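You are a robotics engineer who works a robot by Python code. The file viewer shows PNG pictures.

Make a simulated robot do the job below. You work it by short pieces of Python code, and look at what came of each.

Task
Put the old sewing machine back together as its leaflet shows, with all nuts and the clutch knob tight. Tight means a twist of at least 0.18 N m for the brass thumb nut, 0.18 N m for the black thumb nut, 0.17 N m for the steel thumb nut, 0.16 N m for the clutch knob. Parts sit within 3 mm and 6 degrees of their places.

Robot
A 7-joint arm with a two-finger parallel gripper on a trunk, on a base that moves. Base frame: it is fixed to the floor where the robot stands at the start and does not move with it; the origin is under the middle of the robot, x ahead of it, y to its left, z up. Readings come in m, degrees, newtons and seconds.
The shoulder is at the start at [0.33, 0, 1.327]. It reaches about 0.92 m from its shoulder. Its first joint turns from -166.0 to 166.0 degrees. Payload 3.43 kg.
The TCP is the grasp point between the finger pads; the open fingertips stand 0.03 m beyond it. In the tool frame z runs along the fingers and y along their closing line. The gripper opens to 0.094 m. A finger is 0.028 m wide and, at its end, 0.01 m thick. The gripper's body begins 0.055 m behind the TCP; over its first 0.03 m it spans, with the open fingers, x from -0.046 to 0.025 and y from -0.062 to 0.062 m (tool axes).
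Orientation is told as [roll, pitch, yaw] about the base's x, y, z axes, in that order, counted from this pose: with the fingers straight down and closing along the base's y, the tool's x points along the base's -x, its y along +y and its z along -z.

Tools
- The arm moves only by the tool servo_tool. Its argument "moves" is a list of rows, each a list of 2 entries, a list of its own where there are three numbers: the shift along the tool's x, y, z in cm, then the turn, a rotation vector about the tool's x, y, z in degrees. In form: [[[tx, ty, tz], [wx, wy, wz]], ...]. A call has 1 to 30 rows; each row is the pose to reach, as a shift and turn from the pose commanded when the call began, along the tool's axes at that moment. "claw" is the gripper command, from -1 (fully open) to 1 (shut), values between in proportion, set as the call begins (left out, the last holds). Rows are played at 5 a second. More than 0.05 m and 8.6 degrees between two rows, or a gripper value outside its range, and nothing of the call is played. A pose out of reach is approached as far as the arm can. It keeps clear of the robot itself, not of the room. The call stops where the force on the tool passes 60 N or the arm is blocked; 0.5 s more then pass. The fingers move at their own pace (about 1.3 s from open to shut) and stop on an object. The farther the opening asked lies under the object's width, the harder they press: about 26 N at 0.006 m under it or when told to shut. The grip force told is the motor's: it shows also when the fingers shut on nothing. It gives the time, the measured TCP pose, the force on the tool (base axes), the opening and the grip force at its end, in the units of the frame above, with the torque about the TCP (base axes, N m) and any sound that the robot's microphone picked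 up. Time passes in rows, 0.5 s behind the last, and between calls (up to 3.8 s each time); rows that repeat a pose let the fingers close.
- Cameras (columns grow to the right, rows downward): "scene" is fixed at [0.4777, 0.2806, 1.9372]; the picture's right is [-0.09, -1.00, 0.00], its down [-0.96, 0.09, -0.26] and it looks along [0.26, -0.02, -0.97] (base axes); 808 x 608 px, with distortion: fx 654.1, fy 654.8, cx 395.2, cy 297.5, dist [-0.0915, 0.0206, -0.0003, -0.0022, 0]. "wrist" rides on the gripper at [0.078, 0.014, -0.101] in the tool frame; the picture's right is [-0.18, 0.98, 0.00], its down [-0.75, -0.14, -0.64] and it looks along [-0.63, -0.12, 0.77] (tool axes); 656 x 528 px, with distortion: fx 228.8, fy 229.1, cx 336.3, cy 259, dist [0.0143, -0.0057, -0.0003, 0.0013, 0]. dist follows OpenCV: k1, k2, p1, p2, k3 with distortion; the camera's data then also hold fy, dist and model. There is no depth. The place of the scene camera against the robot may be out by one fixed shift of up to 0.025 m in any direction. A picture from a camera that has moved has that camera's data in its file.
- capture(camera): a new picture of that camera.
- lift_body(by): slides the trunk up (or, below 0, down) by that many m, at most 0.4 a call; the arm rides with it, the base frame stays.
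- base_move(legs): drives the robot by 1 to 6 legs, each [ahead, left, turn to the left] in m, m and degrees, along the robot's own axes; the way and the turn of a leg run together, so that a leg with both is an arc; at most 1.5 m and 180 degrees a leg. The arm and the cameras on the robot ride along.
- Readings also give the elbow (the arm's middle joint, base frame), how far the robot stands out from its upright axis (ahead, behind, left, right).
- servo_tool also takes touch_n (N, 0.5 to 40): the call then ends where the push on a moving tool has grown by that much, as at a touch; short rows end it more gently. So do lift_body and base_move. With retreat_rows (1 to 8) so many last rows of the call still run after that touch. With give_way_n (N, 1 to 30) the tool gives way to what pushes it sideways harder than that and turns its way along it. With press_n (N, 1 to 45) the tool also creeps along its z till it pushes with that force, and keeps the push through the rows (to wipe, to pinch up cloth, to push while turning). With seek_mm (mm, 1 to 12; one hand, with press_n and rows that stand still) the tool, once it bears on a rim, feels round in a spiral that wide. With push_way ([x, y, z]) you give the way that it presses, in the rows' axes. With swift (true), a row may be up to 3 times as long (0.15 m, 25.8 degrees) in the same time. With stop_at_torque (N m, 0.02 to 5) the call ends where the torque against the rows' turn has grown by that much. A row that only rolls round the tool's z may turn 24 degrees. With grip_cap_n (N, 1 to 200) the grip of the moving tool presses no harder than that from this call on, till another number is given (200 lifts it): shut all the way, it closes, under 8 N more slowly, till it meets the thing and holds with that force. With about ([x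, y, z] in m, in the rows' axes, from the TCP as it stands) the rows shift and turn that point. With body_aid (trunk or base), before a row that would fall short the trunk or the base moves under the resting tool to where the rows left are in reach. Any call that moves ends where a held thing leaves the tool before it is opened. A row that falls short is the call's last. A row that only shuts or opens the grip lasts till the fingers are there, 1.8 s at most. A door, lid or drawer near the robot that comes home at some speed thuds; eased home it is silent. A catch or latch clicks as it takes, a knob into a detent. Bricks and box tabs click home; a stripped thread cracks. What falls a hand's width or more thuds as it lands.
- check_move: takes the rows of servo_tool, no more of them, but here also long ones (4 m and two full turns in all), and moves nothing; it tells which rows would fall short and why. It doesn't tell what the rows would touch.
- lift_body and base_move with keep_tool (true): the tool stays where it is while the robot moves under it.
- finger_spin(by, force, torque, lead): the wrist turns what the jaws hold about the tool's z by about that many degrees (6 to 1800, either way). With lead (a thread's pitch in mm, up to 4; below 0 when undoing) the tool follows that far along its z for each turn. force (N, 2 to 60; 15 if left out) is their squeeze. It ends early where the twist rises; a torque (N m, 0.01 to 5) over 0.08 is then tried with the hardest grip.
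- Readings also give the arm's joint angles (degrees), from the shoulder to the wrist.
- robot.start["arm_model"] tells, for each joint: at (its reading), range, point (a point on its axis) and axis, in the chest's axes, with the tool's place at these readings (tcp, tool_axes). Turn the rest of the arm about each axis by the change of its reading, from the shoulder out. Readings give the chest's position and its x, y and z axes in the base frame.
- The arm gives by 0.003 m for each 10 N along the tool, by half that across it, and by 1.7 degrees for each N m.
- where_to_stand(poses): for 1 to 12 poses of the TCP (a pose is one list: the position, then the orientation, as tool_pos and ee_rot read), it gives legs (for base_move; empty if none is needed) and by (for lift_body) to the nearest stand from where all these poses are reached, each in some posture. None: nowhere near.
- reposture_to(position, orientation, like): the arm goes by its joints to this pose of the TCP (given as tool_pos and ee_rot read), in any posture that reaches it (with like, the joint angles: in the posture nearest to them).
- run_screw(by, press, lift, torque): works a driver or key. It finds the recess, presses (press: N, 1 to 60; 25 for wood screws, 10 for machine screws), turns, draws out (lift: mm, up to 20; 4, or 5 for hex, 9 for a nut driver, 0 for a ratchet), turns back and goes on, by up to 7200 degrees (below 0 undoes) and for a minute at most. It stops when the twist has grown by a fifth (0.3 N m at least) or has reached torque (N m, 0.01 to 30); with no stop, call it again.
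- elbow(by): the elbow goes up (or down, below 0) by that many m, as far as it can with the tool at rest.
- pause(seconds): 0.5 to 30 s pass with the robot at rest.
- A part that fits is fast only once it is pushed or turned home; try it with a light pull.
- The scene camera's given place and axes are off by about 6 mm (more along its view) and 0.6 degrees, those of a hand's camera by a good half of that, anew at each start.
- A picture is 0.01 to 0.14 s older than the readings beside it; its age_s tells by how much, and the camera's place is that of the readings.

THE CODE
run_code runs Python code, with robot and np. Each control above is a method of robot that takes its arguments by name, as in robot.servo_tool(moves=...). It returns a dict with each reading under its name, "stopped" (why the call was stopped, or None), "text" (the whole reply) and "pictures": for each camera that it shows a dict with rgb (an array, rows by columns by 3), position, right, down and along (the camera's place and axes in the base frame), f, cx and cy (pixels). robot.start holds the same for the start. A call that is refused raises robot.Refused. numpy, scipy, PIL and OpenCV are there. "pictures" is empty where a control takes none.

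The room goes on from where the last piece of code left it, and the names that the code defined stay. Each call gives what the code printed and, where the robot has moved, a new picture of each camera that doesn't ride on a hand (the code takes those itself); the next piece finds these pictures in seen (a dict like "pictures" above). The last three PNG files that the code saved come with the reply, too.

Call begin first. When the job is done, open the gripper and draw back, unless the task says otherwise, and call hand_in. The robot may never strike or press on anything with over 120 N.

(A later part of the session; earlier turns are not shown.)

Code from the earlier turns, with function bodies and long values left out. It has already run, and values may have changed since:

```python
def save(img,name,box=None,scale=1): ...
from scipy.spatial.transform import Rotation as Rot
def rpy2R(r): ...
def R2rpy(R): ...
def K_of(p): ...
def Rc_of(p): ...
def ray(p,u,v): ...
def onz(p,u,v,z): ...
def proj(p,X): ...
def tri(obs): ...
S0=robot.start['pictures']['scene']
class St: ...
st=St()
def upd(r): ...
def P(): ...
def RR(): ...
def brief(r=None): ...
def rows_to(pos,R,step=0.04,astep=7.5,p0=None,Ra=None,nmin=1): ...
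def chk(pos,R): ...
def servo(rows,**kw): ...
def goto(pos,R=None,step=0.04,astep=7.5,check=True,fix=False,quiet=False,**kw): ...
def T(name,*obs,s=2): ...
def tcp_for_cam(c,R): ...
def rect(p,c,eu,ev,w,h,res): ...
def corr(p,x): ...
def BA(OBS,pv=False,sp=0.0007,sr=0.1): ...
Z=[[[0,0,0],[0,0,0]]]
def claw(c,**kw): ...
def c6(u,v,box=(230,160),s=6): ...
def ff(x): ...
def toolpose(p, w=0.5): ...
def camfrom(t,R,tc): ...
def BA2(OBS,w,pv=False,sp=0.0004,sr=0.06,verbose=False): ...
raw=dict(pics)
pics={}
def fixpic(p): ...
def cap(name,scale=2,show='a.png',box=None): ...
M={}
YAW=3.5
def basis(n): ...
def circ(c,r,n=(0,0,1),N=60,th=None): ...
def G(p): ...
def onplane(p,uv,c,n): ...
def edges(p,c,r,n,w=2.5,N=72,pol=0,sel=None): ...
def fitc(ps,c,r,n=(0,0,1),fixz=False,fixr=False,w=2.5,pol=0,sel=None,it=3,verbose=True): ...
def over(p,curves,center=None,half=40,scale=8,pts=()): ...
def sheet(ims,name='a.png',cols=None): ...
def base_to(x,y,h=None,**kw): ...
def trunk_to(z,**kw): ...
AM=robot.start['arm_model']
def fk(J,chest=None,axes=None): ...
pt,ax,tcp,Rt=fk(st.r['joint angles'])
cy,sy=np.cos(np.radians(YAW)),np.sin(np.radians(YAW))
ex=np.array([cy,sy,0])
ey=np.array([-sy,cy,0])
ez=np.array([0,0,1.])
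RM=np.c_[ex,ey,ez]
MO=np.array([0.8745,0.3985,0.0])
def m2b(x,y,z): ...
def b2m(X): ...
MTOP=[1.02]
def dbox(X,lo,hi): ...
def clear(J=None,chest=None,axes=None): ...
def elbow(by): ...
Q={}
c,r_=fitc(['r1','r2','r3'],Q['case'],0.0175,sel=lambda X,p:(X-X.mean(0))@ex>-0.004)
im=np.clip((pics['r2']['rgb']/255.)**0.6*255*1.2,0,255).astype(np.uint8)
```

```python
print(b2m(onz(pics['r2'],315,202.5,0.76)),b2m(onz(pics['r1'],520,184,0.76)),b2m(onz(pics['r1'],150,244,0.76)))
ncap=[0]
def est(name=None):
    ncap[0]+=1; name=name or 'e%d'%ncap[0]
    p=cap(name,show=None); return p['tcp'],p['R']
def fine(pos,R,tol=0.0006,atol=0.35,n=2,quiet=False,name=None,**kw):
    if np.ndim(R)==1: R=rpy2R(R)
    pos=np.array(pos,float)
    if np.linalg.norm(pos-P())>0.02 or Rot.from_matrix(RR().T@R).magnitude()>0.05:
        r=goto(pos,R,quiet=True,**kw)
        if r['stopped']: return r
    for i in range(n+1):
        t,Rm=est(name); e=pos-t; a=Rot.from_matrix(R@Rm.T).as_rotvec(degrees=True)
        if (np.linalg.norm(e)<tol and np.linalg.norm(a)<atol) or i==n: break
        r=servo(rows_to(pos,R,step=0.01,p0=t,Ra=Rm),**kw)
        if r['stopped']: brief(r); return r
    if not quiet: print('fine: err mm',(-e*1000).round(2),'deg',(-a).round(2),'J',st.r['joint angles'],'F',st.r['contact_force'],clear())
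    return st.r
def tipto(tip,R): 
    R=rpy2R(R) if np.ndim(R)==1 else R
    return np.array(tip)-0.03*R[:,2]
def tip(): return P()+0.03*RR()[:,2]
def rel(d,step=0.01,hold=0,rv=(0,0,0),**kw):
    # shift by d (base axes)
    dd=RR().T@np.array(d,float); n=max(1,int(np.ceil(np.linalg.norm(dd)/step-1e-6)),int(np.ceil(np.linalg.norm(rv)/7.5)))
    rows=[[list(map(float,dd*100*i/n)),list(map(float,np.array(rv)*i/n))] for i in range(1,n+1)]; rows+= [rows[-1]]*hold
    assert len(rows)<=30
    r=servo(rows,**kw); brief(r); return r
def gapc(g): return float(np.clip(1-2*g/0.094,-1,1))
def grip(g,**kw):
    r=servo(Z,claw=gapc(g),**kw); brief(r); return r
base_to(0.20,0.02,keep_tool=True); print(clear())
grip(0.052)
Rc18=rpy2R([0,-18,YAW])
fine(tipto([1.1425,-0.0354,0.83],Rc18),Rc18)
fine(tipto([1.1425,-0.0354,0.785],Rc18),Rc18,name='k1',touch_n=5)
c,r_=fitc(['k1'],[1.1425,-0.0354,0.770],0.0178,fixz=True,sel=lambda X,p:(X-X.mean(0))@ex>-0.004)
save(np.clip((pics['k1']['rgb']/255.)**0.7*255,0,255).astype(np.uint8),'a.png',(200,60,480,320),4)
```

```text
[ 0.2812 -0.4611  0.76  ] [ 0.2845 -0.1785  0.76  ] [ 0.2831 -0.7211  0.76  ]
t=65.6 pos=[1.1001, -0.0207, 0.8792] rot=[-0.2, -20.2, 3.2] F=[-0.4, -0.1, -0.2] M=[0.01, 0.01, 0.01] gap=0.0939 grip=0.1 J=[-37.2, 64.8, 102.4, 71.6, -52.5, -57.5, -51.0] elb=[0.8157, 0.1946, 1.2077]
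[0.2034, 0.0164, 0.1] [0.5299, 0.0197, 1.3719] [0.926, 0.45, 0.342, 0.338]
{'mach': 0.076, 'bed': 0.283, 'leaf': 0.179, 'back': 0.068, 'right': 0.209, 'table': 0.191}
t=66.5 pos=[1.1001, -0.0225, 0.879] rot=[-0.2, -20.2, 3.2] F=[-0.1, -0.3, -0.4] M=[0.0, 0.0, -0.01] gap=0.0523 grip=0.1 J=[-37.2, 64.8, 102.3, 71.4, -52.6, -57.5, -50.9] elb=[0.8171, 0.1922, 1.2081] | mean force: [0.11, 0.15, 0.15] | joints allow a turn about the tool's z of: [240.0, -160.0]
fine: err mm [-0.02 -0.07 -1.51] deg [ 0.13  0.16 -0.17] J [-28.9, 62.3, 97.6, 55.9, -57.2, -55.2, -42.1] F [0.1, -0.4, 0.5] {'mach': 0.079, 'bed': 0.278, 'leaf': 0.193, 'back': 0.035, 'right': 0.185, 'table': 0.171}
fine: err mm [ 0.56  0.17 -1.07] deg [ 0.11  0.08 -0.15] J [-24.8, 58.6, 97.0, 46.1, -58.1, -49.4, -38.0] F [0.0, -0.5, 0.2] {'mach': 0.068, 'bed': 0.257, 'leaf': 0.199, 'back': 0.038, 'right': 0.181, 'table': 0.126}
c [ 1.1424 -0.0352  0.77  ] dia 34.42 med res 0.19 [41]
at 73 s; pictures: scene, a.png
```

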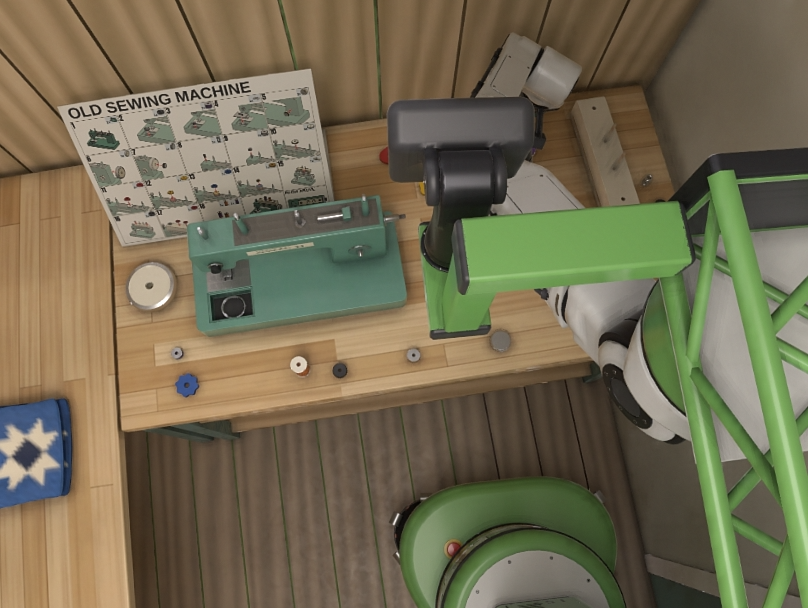

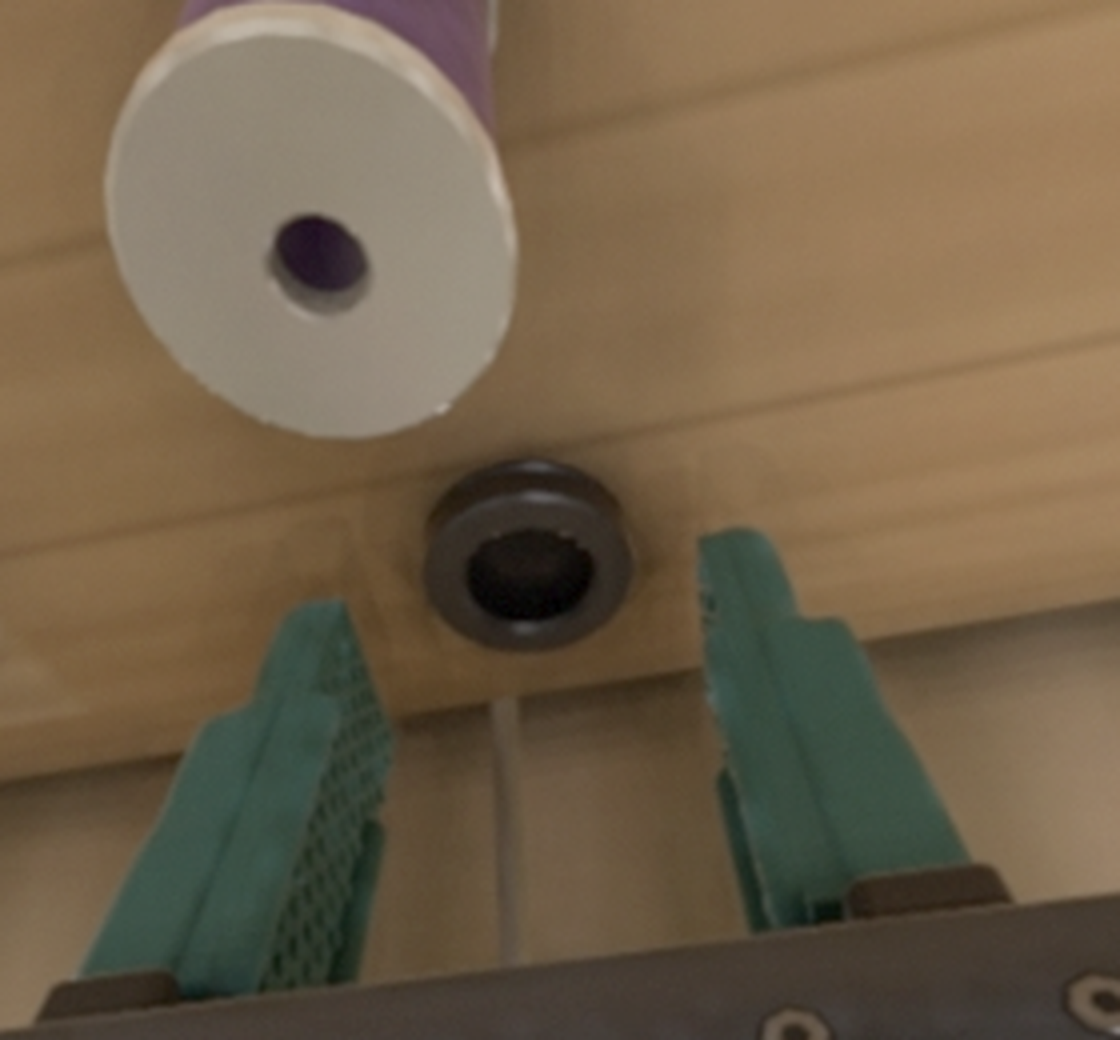

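```python
print(tip())
r=rel([0,0,-0.014],touch_n=3)
r=rel([0,0,-0.011],step=0.001,touch_n=2); print(r['text']); print(tip(), est('k2')[0]+0.03*RR()[:,2])
```

```text
[ 1.1422 -0.0348  0.7845]
t=73.6 pos=[1.1326, -0.0357, 0.7983] rot=[0.1, -17.8, 3.3] F=[-0.1, -0.5, 0.4] M=[0.02, -0.03, 0.04] gap=0.0523 grip=0.0 J=[-23.3, 57.2, 95.9, 42.4, -58.4, -47.6, -35.9] elb=[0.8292, 0.1095, 1.1699] | joints allow a turn about the tool's z of: [210.0, -150.0]
t=75.8 pos=[1.1319, -0.036, 0.7924] rot=[0.0, -17.8, 3.3] F=[-0.1, 1.0, 0.9] M=[-0.04, -0.01, -0.06] gap=0.0523 grip=0.0 J=[-22.5, 56.5, 95.2, 40.6, -58.6, -46.8, -34.9] elb=[0.8294, 0.1, 1.1645] STOP:stopped in row 9: the force on the tool changed by as much as was asked; the commanded pose now lies on the row's line, as far along as the tool got | joints allow a turn about the tool's z of: [210.0, -150.0] | stopped in row 9: the force on the tool changed by as much as was asked; the commanded pose now lies on the row's line, as far along as the tool got
time_s: 75.8
tool_pos: [1.1319, -0.036, 0.7924]
ee_rot: [0.0, -17.8, 3.3]
contact_force: [-0.1, 1.0, 0.9]
moment: [-0.04, -0.01, -0.06]
finger_gap: 0.0523
grip_force: 0.0
joint angles: [-22.5, 56.5, 95.2, 40.6, -58.6, -46.8, -34.9]
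elbow: [0.8294, 0.1, 1.1645]
joints allow a turn about the tool's z of: [210.0, -150.0]
trunk travel left (down, up): [-0.568, 0.042]
robot x, y, heading: [0.2036, 0.0164, 0.1]
stands out: [0.959, 0.45, 0.342, 0.338]
chest position: [0.5303, 0.0197, 1.3723]
chest axes: [[1.0, -0.0016, -0.0002], [0.0016, 1.0, 0.0], [0.0002, 0.0, 1.0]]
stopped in row 9: the force on the tool changed by as much as was asked; the commanded pose now lies on the row's line, as far along as the tool got
[ 1.1411 -0.0355  0.7638] [ 1.1421 -0.0356  0.7639]
at 76 s; pictures: scene
```

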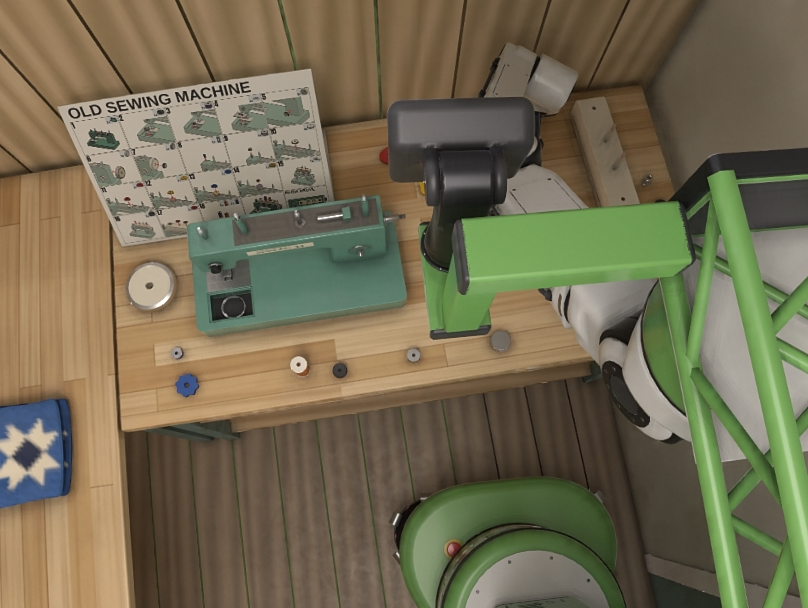

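```python
ZT=0.760
rel([0,0,0.0012],hold=1)
r=servo(Z,claw=1); brief(r)
t,Rm=est('k3'); tipgrab=t+0.03*Rm[:,2]; print(tipgrab)
rel([0,0,0.02],step=0.005)
est('k4')
save(np.clip((pics['k3']['rgb']/255.)**0.7*255,0,255).astype(np.uint8),'a.png',(260,150,410,300),6)
save(np.clip((pics['k4']['rgb']/255.)**0.7*255,0,255).astype(np.uint8),'b.png',(260,150,410,300),6)
```

```text
t=76.5 pos=[1.1331, -0.0358, 0.7938] rot=[0.1, -17.8, 3.3] F=[-0.3, 0.2, 0.2] M=[0.04, 0.0, 0.01] gap=0.0523 grip=0.0 J=[-22.6, 56.6, 95.3, 40.9, -58.4, -47.0, -35.2] elb=[0.8323, 0.1035, 1.1649] | joints allow a turn about the tool's z of: [210.0, -150.0]
t=77.5 pos=[1.133, -0.0356, 0.7942] rot=[0.1, -17.8, 3.3] F=[-0.7, -0.7, 0.2] M=[0.0, 0.04, 0.02] gap=0.035 grip=25.7 J=[-22.6, 56.6, 95.3, 41.0, -58.4, -47.1, -35.1] elb=[0.8323, 0.1041, 1.1667] | mean force: [0.08, 0.2, 0.11] | joints allow a turn about the tool's z of: [210.0, -150.0]
[ 1.1429 -0.035   0.766 ]
t=78.8 pos=[1.1323, -0.0358, 0.8144] rot=[0.1, -17.8, 3.3] F=[0.5, -0.8, 0.2] M=[0.01, 0.0, -0.01] gap=0.035 grip=26.1 J=[-25.0, 58.2, 96.0, 46.4, -57.2, -50.0, -37.7] elb=[0.8304, 0.1174, 1.1735] | joints allow a turn about the tool's z of: [210.0, -150.0]
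at 79 s; pictures: scene, a.png, b.png
```

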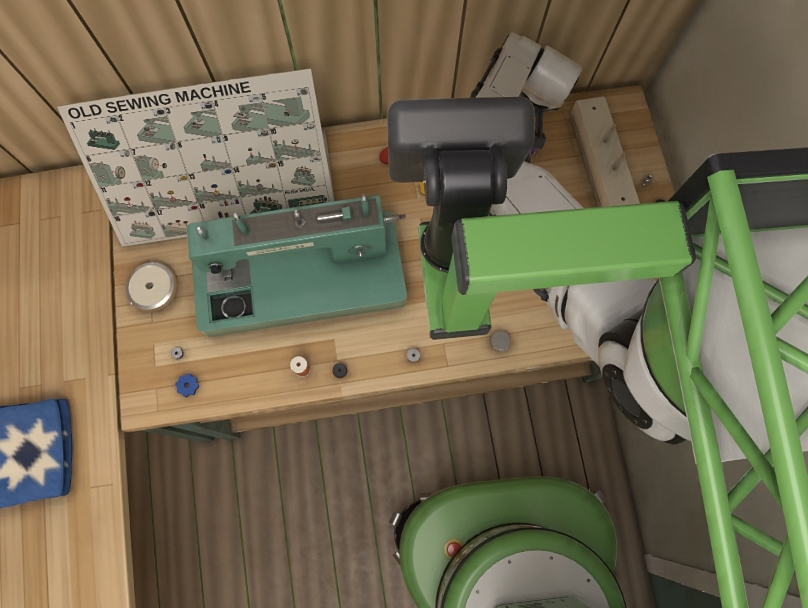

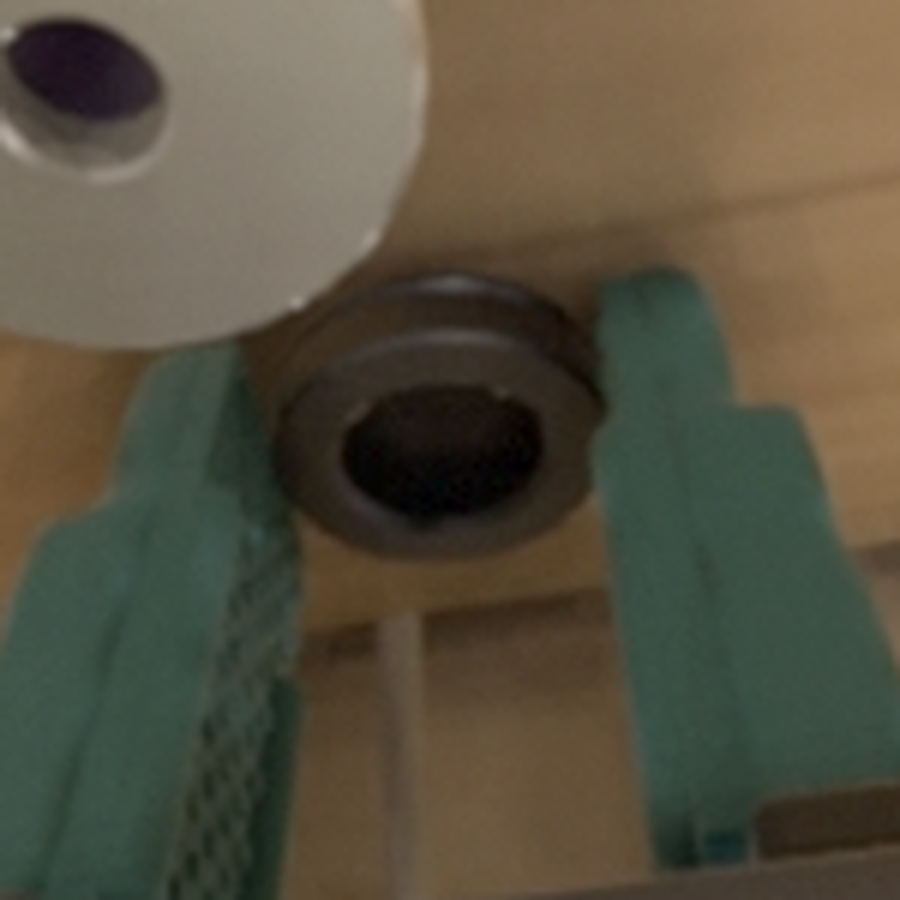

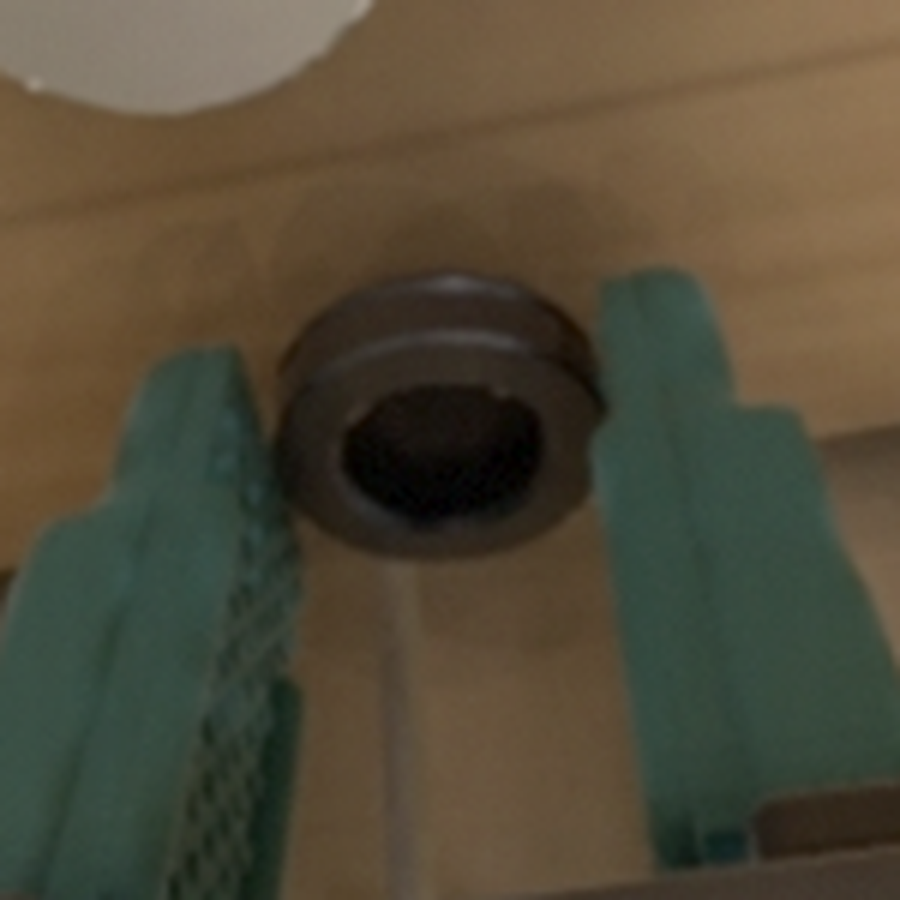

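```python
goto(P()+[-0.01,0,0.06],Rc18)
goto([0.88,0.02,1.10],Rc18); print(clear())
base_to(0.10,0.36)
print(clear())
goto(tipto([0.75,0.548,1.05],Rc18),Rc18)
goto(tipto([0.775,0.548,0.90],Rc18),Rc18)
fine(tipto([0.789,0.5484,0.835],Rc18),Rc18,name='k5',touch_n=4)
def heldcurves(p,off,r,h,n=(0,0,1)):
    p=G(p); t=p['tcp']+0.03*p['R'][:,2]+np.array(off); return [circ(t,r,n),circ(t+np.array(n)*h,r,n)]
sheet([over('k5',[circ(M['ring']+[0,0,0.002],0.0217)]+heldcurves('k5',[-0.0005,0,-0.0057],0.018,0.01),half=90,scale=6)])
```

```text
t=79.7 pos=[1.1214, -0.0364, 0.8735] rot=[0.1, -18.1, 3.5] F=[-0.3, -0.2, -0.3] M=[-0.01, 0.02, 0.0] gap=0.035 grip=26.2 J=[-31.7, 63.4, 98.4, 62.5, -55.4, -57.7, -45.7] elb=[0.83, 0.1637, 1.2021] | joints allow a turn about the tool's z of: [220.0, -150.0]
t=81.9 pos=[0.8801, 0.0213, 1.0995] rot=[0.2, -18.3, 3.4] F=[-0.1, -0.1, -0.1] M=[0.0, 0.02, -0.01] gap=0.035 grip=26.3 J=[-64.2, 82.7, 96.6, 133.4, -62.6, -85.1, -73.9] elb=[0.7225, 0.3347, 1.3171] | joints allow a turn about the tool's z of: [0.0, -120.0]
{'mach': 0.224, 'bed': 0.412, 'leaf': 0.29, 'back': 0.264, 'right': 0.292, 'table': 0.414}
t=84.8 pos=[0.7767, 0.3642, 1.0991] rot=[0.0, -18.4, 3.4] F=[-0.8, -0.7, 0.1] M=[0.03, 0.03, 0.02] gap=0.035 grip=25.7 J=[-64.2, 82.7, 96.7, 133.4, -62.5, -85.0, -73.8] elb=[0.6225, 0.6774, 1.3177]
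[0.0965, 0.3609, 0.2] [0.4286, 0.3642, 1.3706] [0.727, 0.45, 0.383, 0.334]
{'mach': 0.181, 'bed': 0.363, 'leaf': 0.273, 'back': 0.345, 'right': 0.642, 'table': 0.413}
t=86.3 pos=[0.7394, 0.5467, 1.0797] rot=[0.1, -17.8, 3.4] F=[0.7, 0.0, -0.4] M=[0.0, 0.02, 0.01] gap=0.035 grip=26.2 J=[-98.2, 84.1, 102.4, 127.7, -67.1, -69.4, -36.6] elb=[0.4122, 0.7315, 1.3271] | joints allow a turn about the tool's z of: [30.0, -170.0]
t=87.5 pos=[0.7671, 0.5468, 0.9294] rot=[-0.1, -18.2, 3.9] F=[-0.9, -0.7, 0.1] M=[-0.01, 0.0, 0.02] gap=0.035 grip=25.8 J=[-94.2, 70.5, 115.2, 112.4, -51.2, -60.4, -34.0] elb=[0.4343, 0.7055, 1.2329] | joints allow a turn about the tool's z of: [50.0, -200.0]
fine: err mm [-0.43  1.14 -0.65] deg [ 0.01 -0.14 -0.02] J [-91.2, 65.1, 118.8, 102.2, -47.8, -54.3, -31.3] F [0.6, 0.1, 0.8] {'mach': 0.045, 'bed': 0.127, 'leaf': 0.188, 'back': 0.364, 'right': 0.66, 'table': 0.177}
at 92 s; pictures: scene, a.png
```

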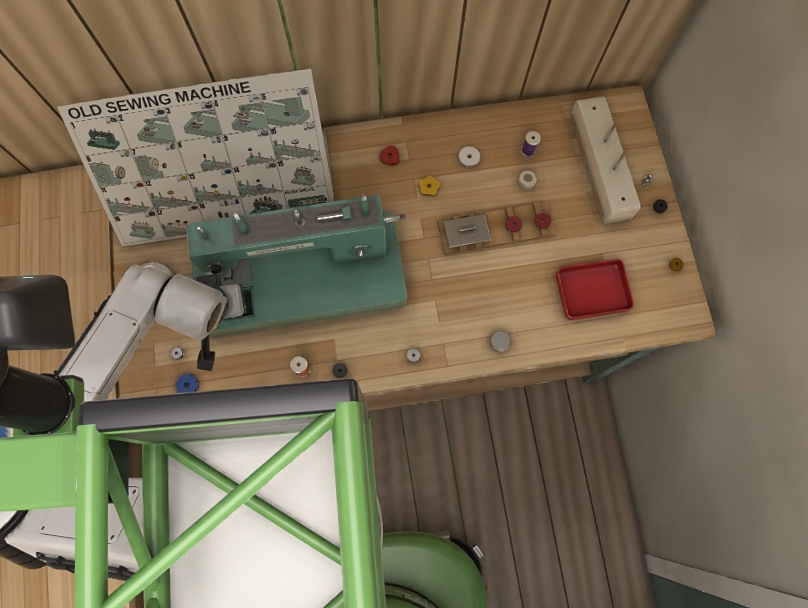

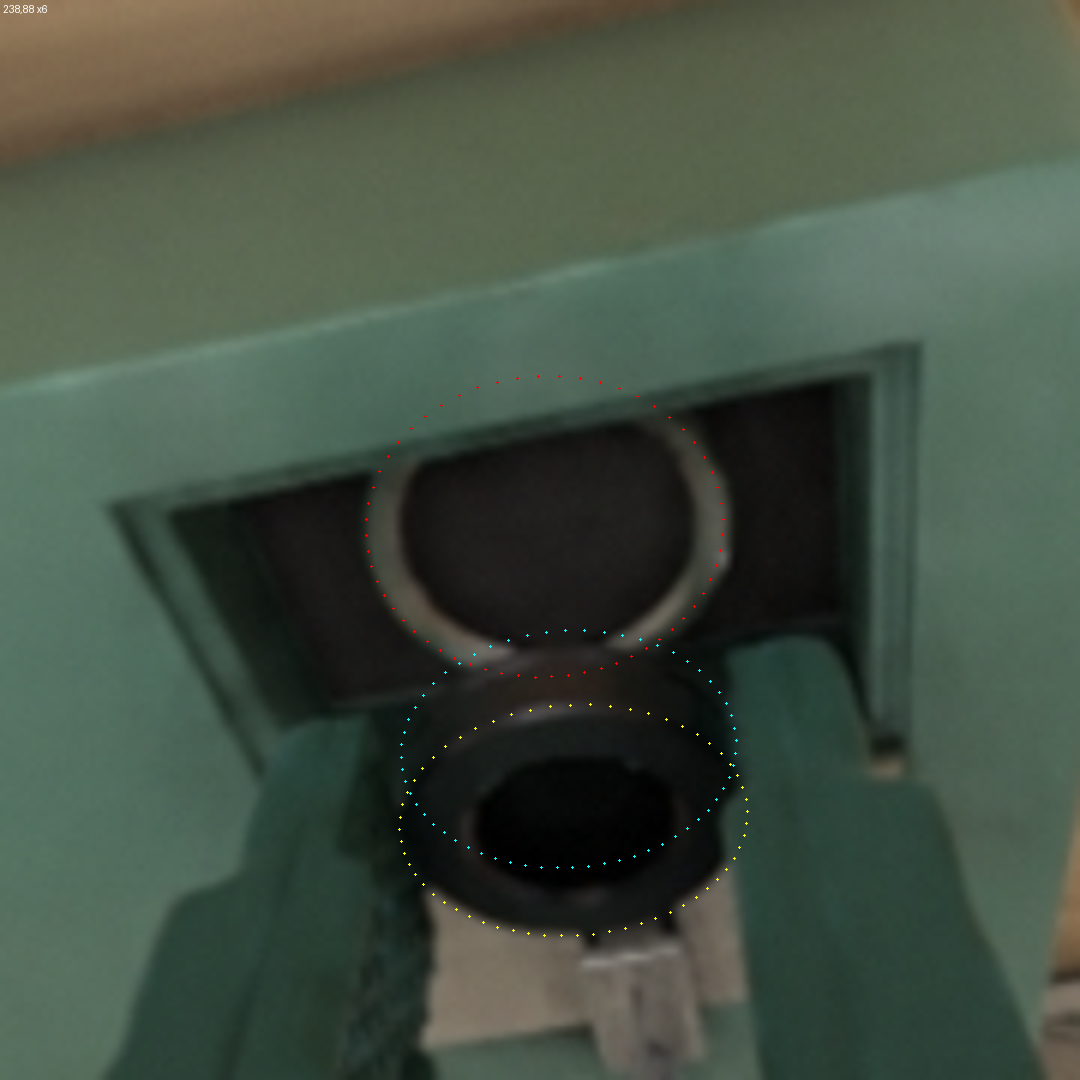

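```python
def seltop(X,p): 
    d=(X-X.mean(0))@ex; return (d>-0.009)&(d<0.012)
c1,_=fitc(['k5'],[0.7887,0.5484,0.7922],0.0221,fixz=True,fixr=True,pol=-1,sel=seltop)
c2,_=fitc(['k5'],[0.7878,0.5484,0.7914],0.0185,fixz=True,fixr=True,pol=1,sel=seltop)
p=pics['k5']
for n,uv in (('recNR',(108,503)),('recNL',(920,342))):
    print(n,onz(p,*c6(*uv,box=(238,88)),0.81),M[n])
print(p['tcp']+0.03*p['R'][:,2])
for k in ['f0','f1','f2','f3','k2','k3','k4']:
    q=raw[k]; print(k,q['tcp'],toolpose(q,1)[0])
```

```text
c [0.7889 0.5488 0.7922] dia 44.2 med res 0.08 [23]
c [0.7875 0.5487 0.7914] dia 37.0 med res 0.28 [28]
recNR [0.7628 0.5065 0.81  ] [0.7633 0.5063 0.8102]
recNL [0.7579 0.5878 0.81  ] [0.7584 0.5873 0.8095]
[0.7886 0.5495 0.8344]
f0 [0.7022 0.539  0.9009] [0.7024 0.5386 0.901 ]
f1 [0.7025 0.5392 0.9007] [0.7013 0.5386 0.9015]
f2 [0.7026 0.5393 0.9004] [0.7014 0.5387 0.9011]
f3 [0.7027 0.5394 0.9011] [0.7016 0.5387 0.9019]
k2 [ 1.1319 -0.036   0.7924] [ 1.134  -0.0363  0.7925]
k3 [ 1.133  -0.0356  0.7942] [ 1.1346 -0.0356  0.7949]
k4 [ 1.1323 -0.0358  0.8144] [ 1.1335 -0.0361  0.8134]
at 92 s; pictures: none, as the robot has not moved
```

```python
rel([0.0003,-0.0007,-0.028],step=0.005,touch_n=3)
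est('k6'); p=pics['k6']; print(p['tcp']+0.03*p['R'][:,2])
p2=dict(p); p2['rgb']=np.clip((p['rgb']/255.)**0.6*255,0,255).astype(np.uint8)
sheet([over(p2,[circ(M['ring']+[0,0,0.002],0.0217)]+heldcurves('k6',[-0.0005,0,-0.0057],0.018,0.01),half=80,scale=7)])
```

```text
t=93.4 pos=[0.7802, 0.5469, 0.8348] rot=[-0.1, -18.2, 3.5] F=[-0.1, 0.4, 0.0] M=[0.03, -0.01, -0.01] gap=0.035 grip=26.2 J=[-90.7, 62.4, 120.2, 98.2, -46.0, -51.8, -30.3] elb=[0.4535, 0.6837, 1.1826] | joints allow a turn about the tool's z of: [100.0, -200.0]
[0.79   0.5475 0.8061]
at 93 s; pictures: scene, a.png
```

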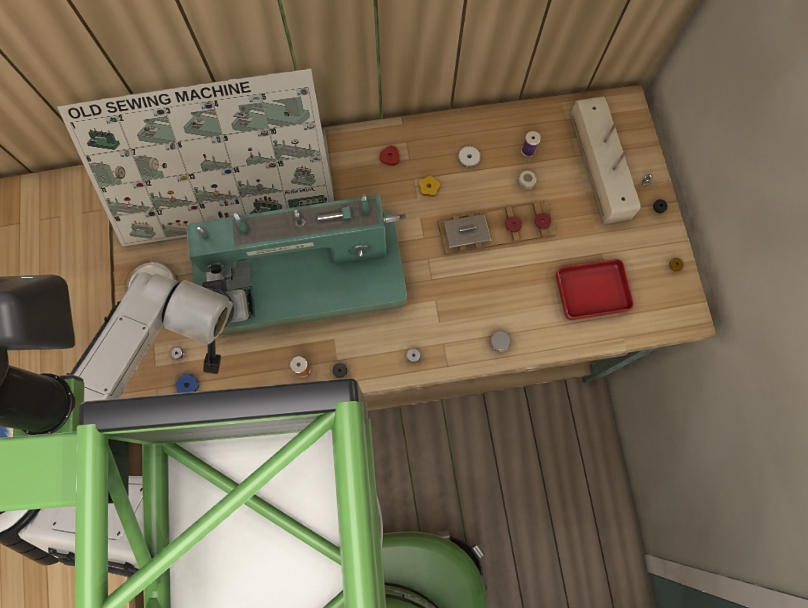

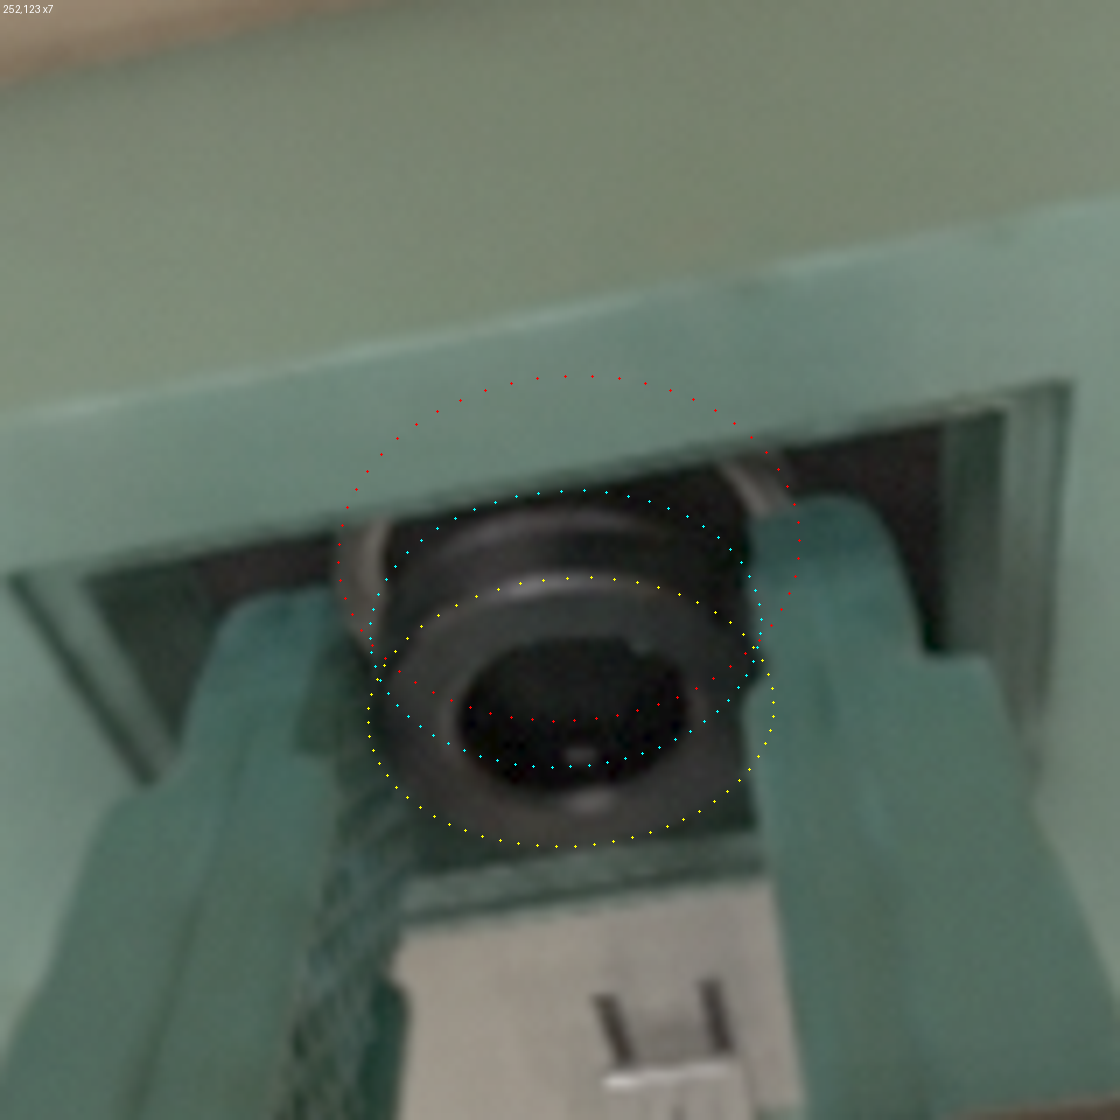

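```python
p=pics['k6']
a=onz(p,*c6(7,578,box=(252,123),s=7),0.81); b=onz(p,*c6(1073,381,box=(252,123),s=7),0.81)
print(a,b,(a+b)/2,np.linalg.norm(a-b), (M['recNR']+M['recNL'])/2, np.linalg.norm(M['recNR']-M['recNL']))
```

```text
[0.7647 0.5063 0.81  ] [0.7593 0.5875 0.81  ] [0.762  0.5469 0.81  ] 0.08136870035612206 [0.7608 0.5468 0.8098] 0.0811959472390868
at 93 s; pictures: none, as the robot has not moved
```

```python
rel([0.0002,0.0009,-0.003],hold=1,touch_n=3)
r=rel([0,0,-0.012],step=0.001,touch_n=3)
est('k7'); p=pics['k7']; print(p['tcp']+0.03*p['R'][:,2])
def gam(p,g=0.6):
    p2=dict(G(p)); p2['rgb']=np.clip((p2['rgb']/255.)**g*255,0,255).astype(np.uint8); return p2
sheet([over(gam(p),[circ(M['ring']+[0,0,0.002],0.0217,N=20)],half=80,scale=7)])
```

```text
t=94.1 pos=[0.7785, 0.5489, 0.8312] rot=[-0.1, -18.1, 3.5] F=[0.1, -0.6, -0.5] M=[0.01, 0.01, -0.03] gap=0.035 grip=25.9 J=[-90.6, 62.2, 120.3, 97.6, -46.0, -51.4, -30.0] elb=[0.4537, 0.6812, 1.1794] | joints allow a turn about the tool's z of: [100.0, -200.0]
t=96.3 pos=[0.779, 0.5464, 0.8253] rot=[0.0, -18.1, 3.5] F=[-0.1, -0.6, 0.9] M=[-0.02, 0.02, 0.04] gap=0.035 grip=26.4 J=[-90.6, 61.7, 120.6, 96.8, -45.7, -50.9, -29.8] elb=[0.4567, 0.6792, 1.1749] STOP:stopped in row 9: the force on the tool changed by as much as was asked; the commanded pose now lies on the row's line, as far along as the tool got | joints allow a turn about the tool's z of: [110.0, -200.0] | stopped in row 9: the force on the tool changed by as much as was asked; the commanded pose now lies on the row's line, as far along as the tool got
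[0.7881 0.5479 0.7966]
at 96 s; pictures: scene, a.png
```

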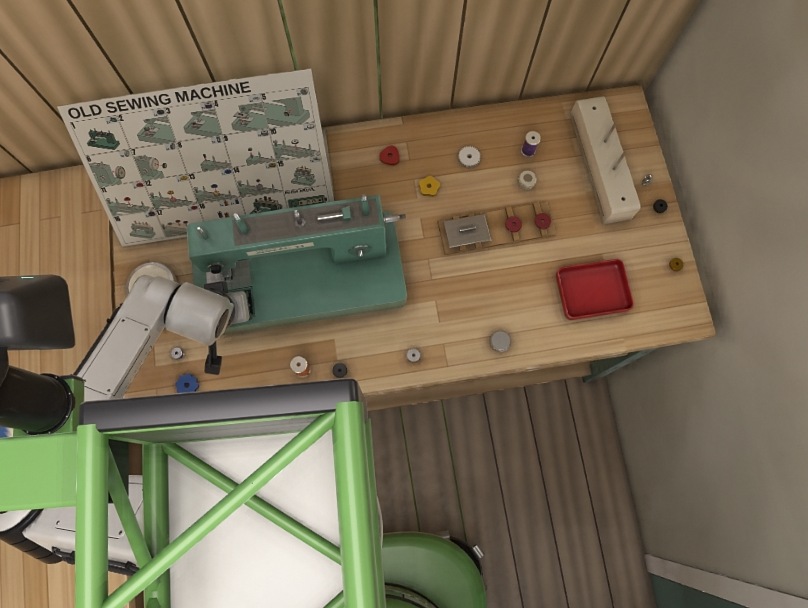

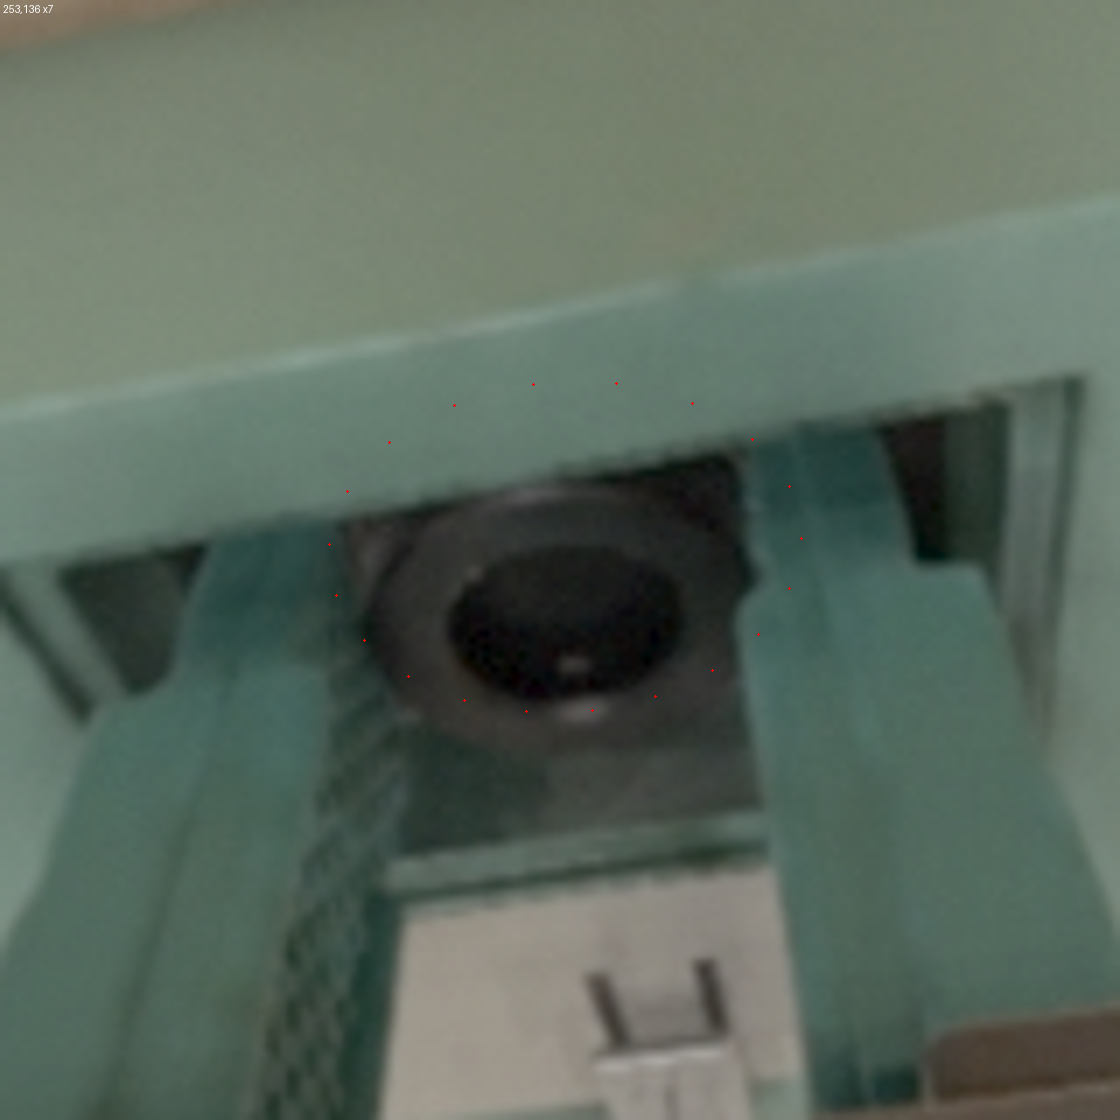

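```python
rel([0,0,0.0003],hold=1)
grip(0.041); est('k8')
rel([0,0,0.04],step=0.008)
goto(tipto([0.785,0.548,0.88],[0,-6,YAW]),[0,-6,YAW]); grip(0.06); est('k9')
c,r_=fitc(['k9'],[0.7886,0.5484,0.799],0.011,fixz=True,w=3)
sheet([over(gam(k),[circ(M['ring']+[0,0,0.002],0.0217,N=20)],half=50,scale=7) for k in ('k8','k9')])
```

```text
t=96.8 pos=[0.7793, 0.5478, 0.8252] rot=[-0.1, -18.1, 3.5] F=[0.3, -0.1, -0.4] M=[0.0, -0.03, -0.02] gap=0.035 grip=25.6 J=[-90.6, 61.8, 120.6, 96.8, -45.9, -50.9, -29.6] elb=[0.4548, 0.6819, 1.1774] | joints allow a turn about the tool's z of: [110.0, -200.0]
t=97.6 pos=[0.7795, 0.5479, 0.8249] rot=[-0.1, -18.1, 3.5] F=[-0.6, 0.0, 0.0] M=[0.03, 0.0, 0.01] gap=0.0407 grip=0.1 J=[-90.6, 61.7, 120.6, 96.7, -45.9, -50.8, -29.6] elb=[0.4548, 0.6819, 1.1774] | mean force: [-0.04, 0.31, -0.2] | joints allow a turn about the tool's z of: [110.0, -200.0]
t=99.1 pos=[0.7793, 0.5486, 0.8665] rot=[0.0, -18.2, 3.6] F=[0.3, 0.9, -0.1] M=[0.02, -0.02, 0.01] gap=0.0407 grip=0.2 J=[-91.7, 65.0, 118.3, 102.7, -47.8, -55.0, -31.0] elb=[0.4528, 0.6933, 1.1984] | joints allow a turn about the tool's z of: [80.0, -200.0]
t=99.8 pos=[0.7818, 0.5468, 0.9092] rot=[0.1, -5.7, 3.4] F=[-0.3, -0.2, 0.2] M=[-0.03, 0.0, 0.02] gap=0.0407 grip=0.0 J=[-84.6, 70.0, 113.4, 101.2, -61.7, -67.6, -29.2] elb=[0.4914, 0.7019, 1.229] | joints allow a turn about the tool's z of: [90.0, -200.0]
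t=100.6 pos=[0.781, 0.5459, 0.9091] rot=[0.1, -5.7, 3.4] F=[0.4, 0.2, -0.2] M=[0.0, 0.0, -0.02] gap=0.06 grip=0.1 J=[-84.6, 70.0, 113.3, 101.2, -61.7, -67.7, -29.2] elb=[0.4914, 0.7019, 1.229] | mean force: [-0.04, 0.09, 0.13] | joints allow a turn about the tool's z of: [90.0, -200.0]
c [0.7865 0.5475 0.799 ] dia 21.61 med res 0.17 [72]
at 101 s; pictures: scene, a.png
```

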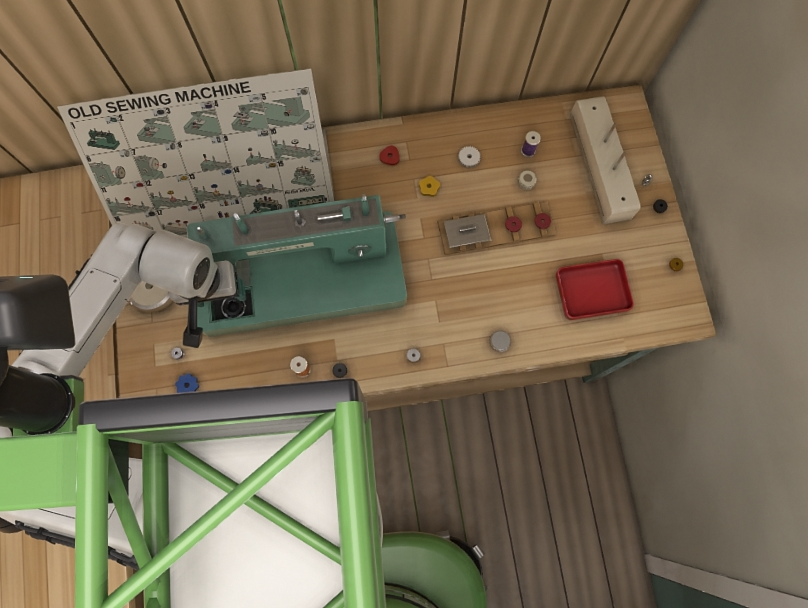

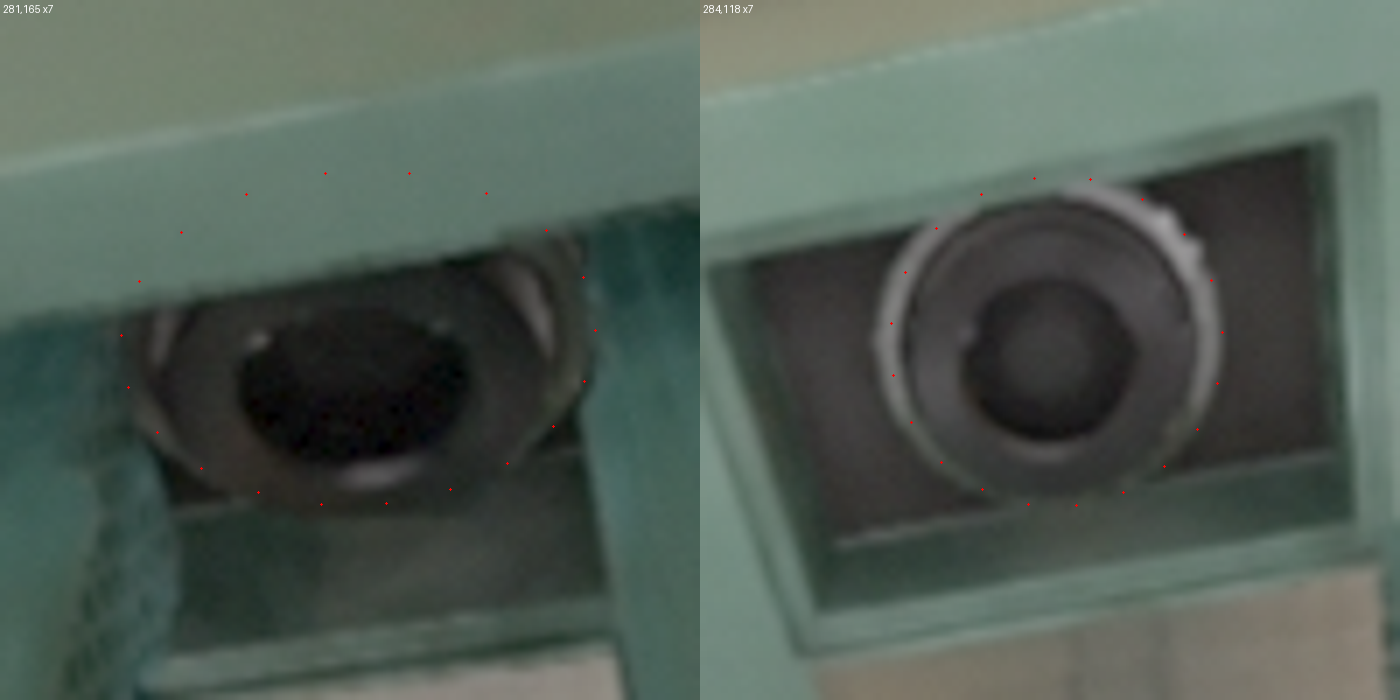

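```python
goto([0.745,0.61,0.90],[0,0,YAW]); est('b0')
c,r_=fitc(['k8','k9','b0'],[0.7886,0.5484,0.7965],0.011,w=3,pol=1)
goto([0.717,0.66,0.85],[0,0,YAW]); est('b1')
cb,rb=fitc(['b0','b1','c4','c2','h2','c7'],[0.7176,0.6603,0.771],0.0103,w=2.5,pol=-1)
sheet([over(gam(k),[circ(c,r_)],half=35,scale=7) for k in ('k8','k9','b0')]+[over(k,[circ(cb,rb),circ([*cb[:2],ZT],rb)],half=35,scale=7) for k in ('b0','b1','c2')])
```

```text
t=101.4 pos=[0.7469, 0.6112, 0.9007] rot=[-0.3, 0.0, 3.3] F=[-0.9, -0.2, 0.6] M=[-0.01, 0.0, 0.02] gap=0.06 grip=0.1 J=[-89.6, 72.8, 115.7, 95.0, -69.2, -67.1, -17.0] elb=[0.4632, 0.7129, 1.2482] | joints allow a turn about the tool's z of: [130.0, -200.0]
c [0.7877 0.5476 0.7965] dia 21.72 med res 0.26 [56, 70, 30]
t=102.3 pos=[0.7153, 0.6605, 0.8495] rot=[0.3, 0.0, 3.4] F=[0.0, -0.8, -0.6] M=[0.03, 0.0, -0.02] gap=0.06 grip=0.0 J=[-94.0, 70.1, 119.6, 86.5, -68.9, -60.9, -6.9] elb=[0.434, 0.7076, 1.227] | joints allow a turn about the tool's z of: [180.0, -210.0]
c [0.7176 0.6601 0.7711] dia 19.92 med res 0.21 [72, 61, 72, 72, 72, 72]
at 102 s; pictures: scene, a.png
```

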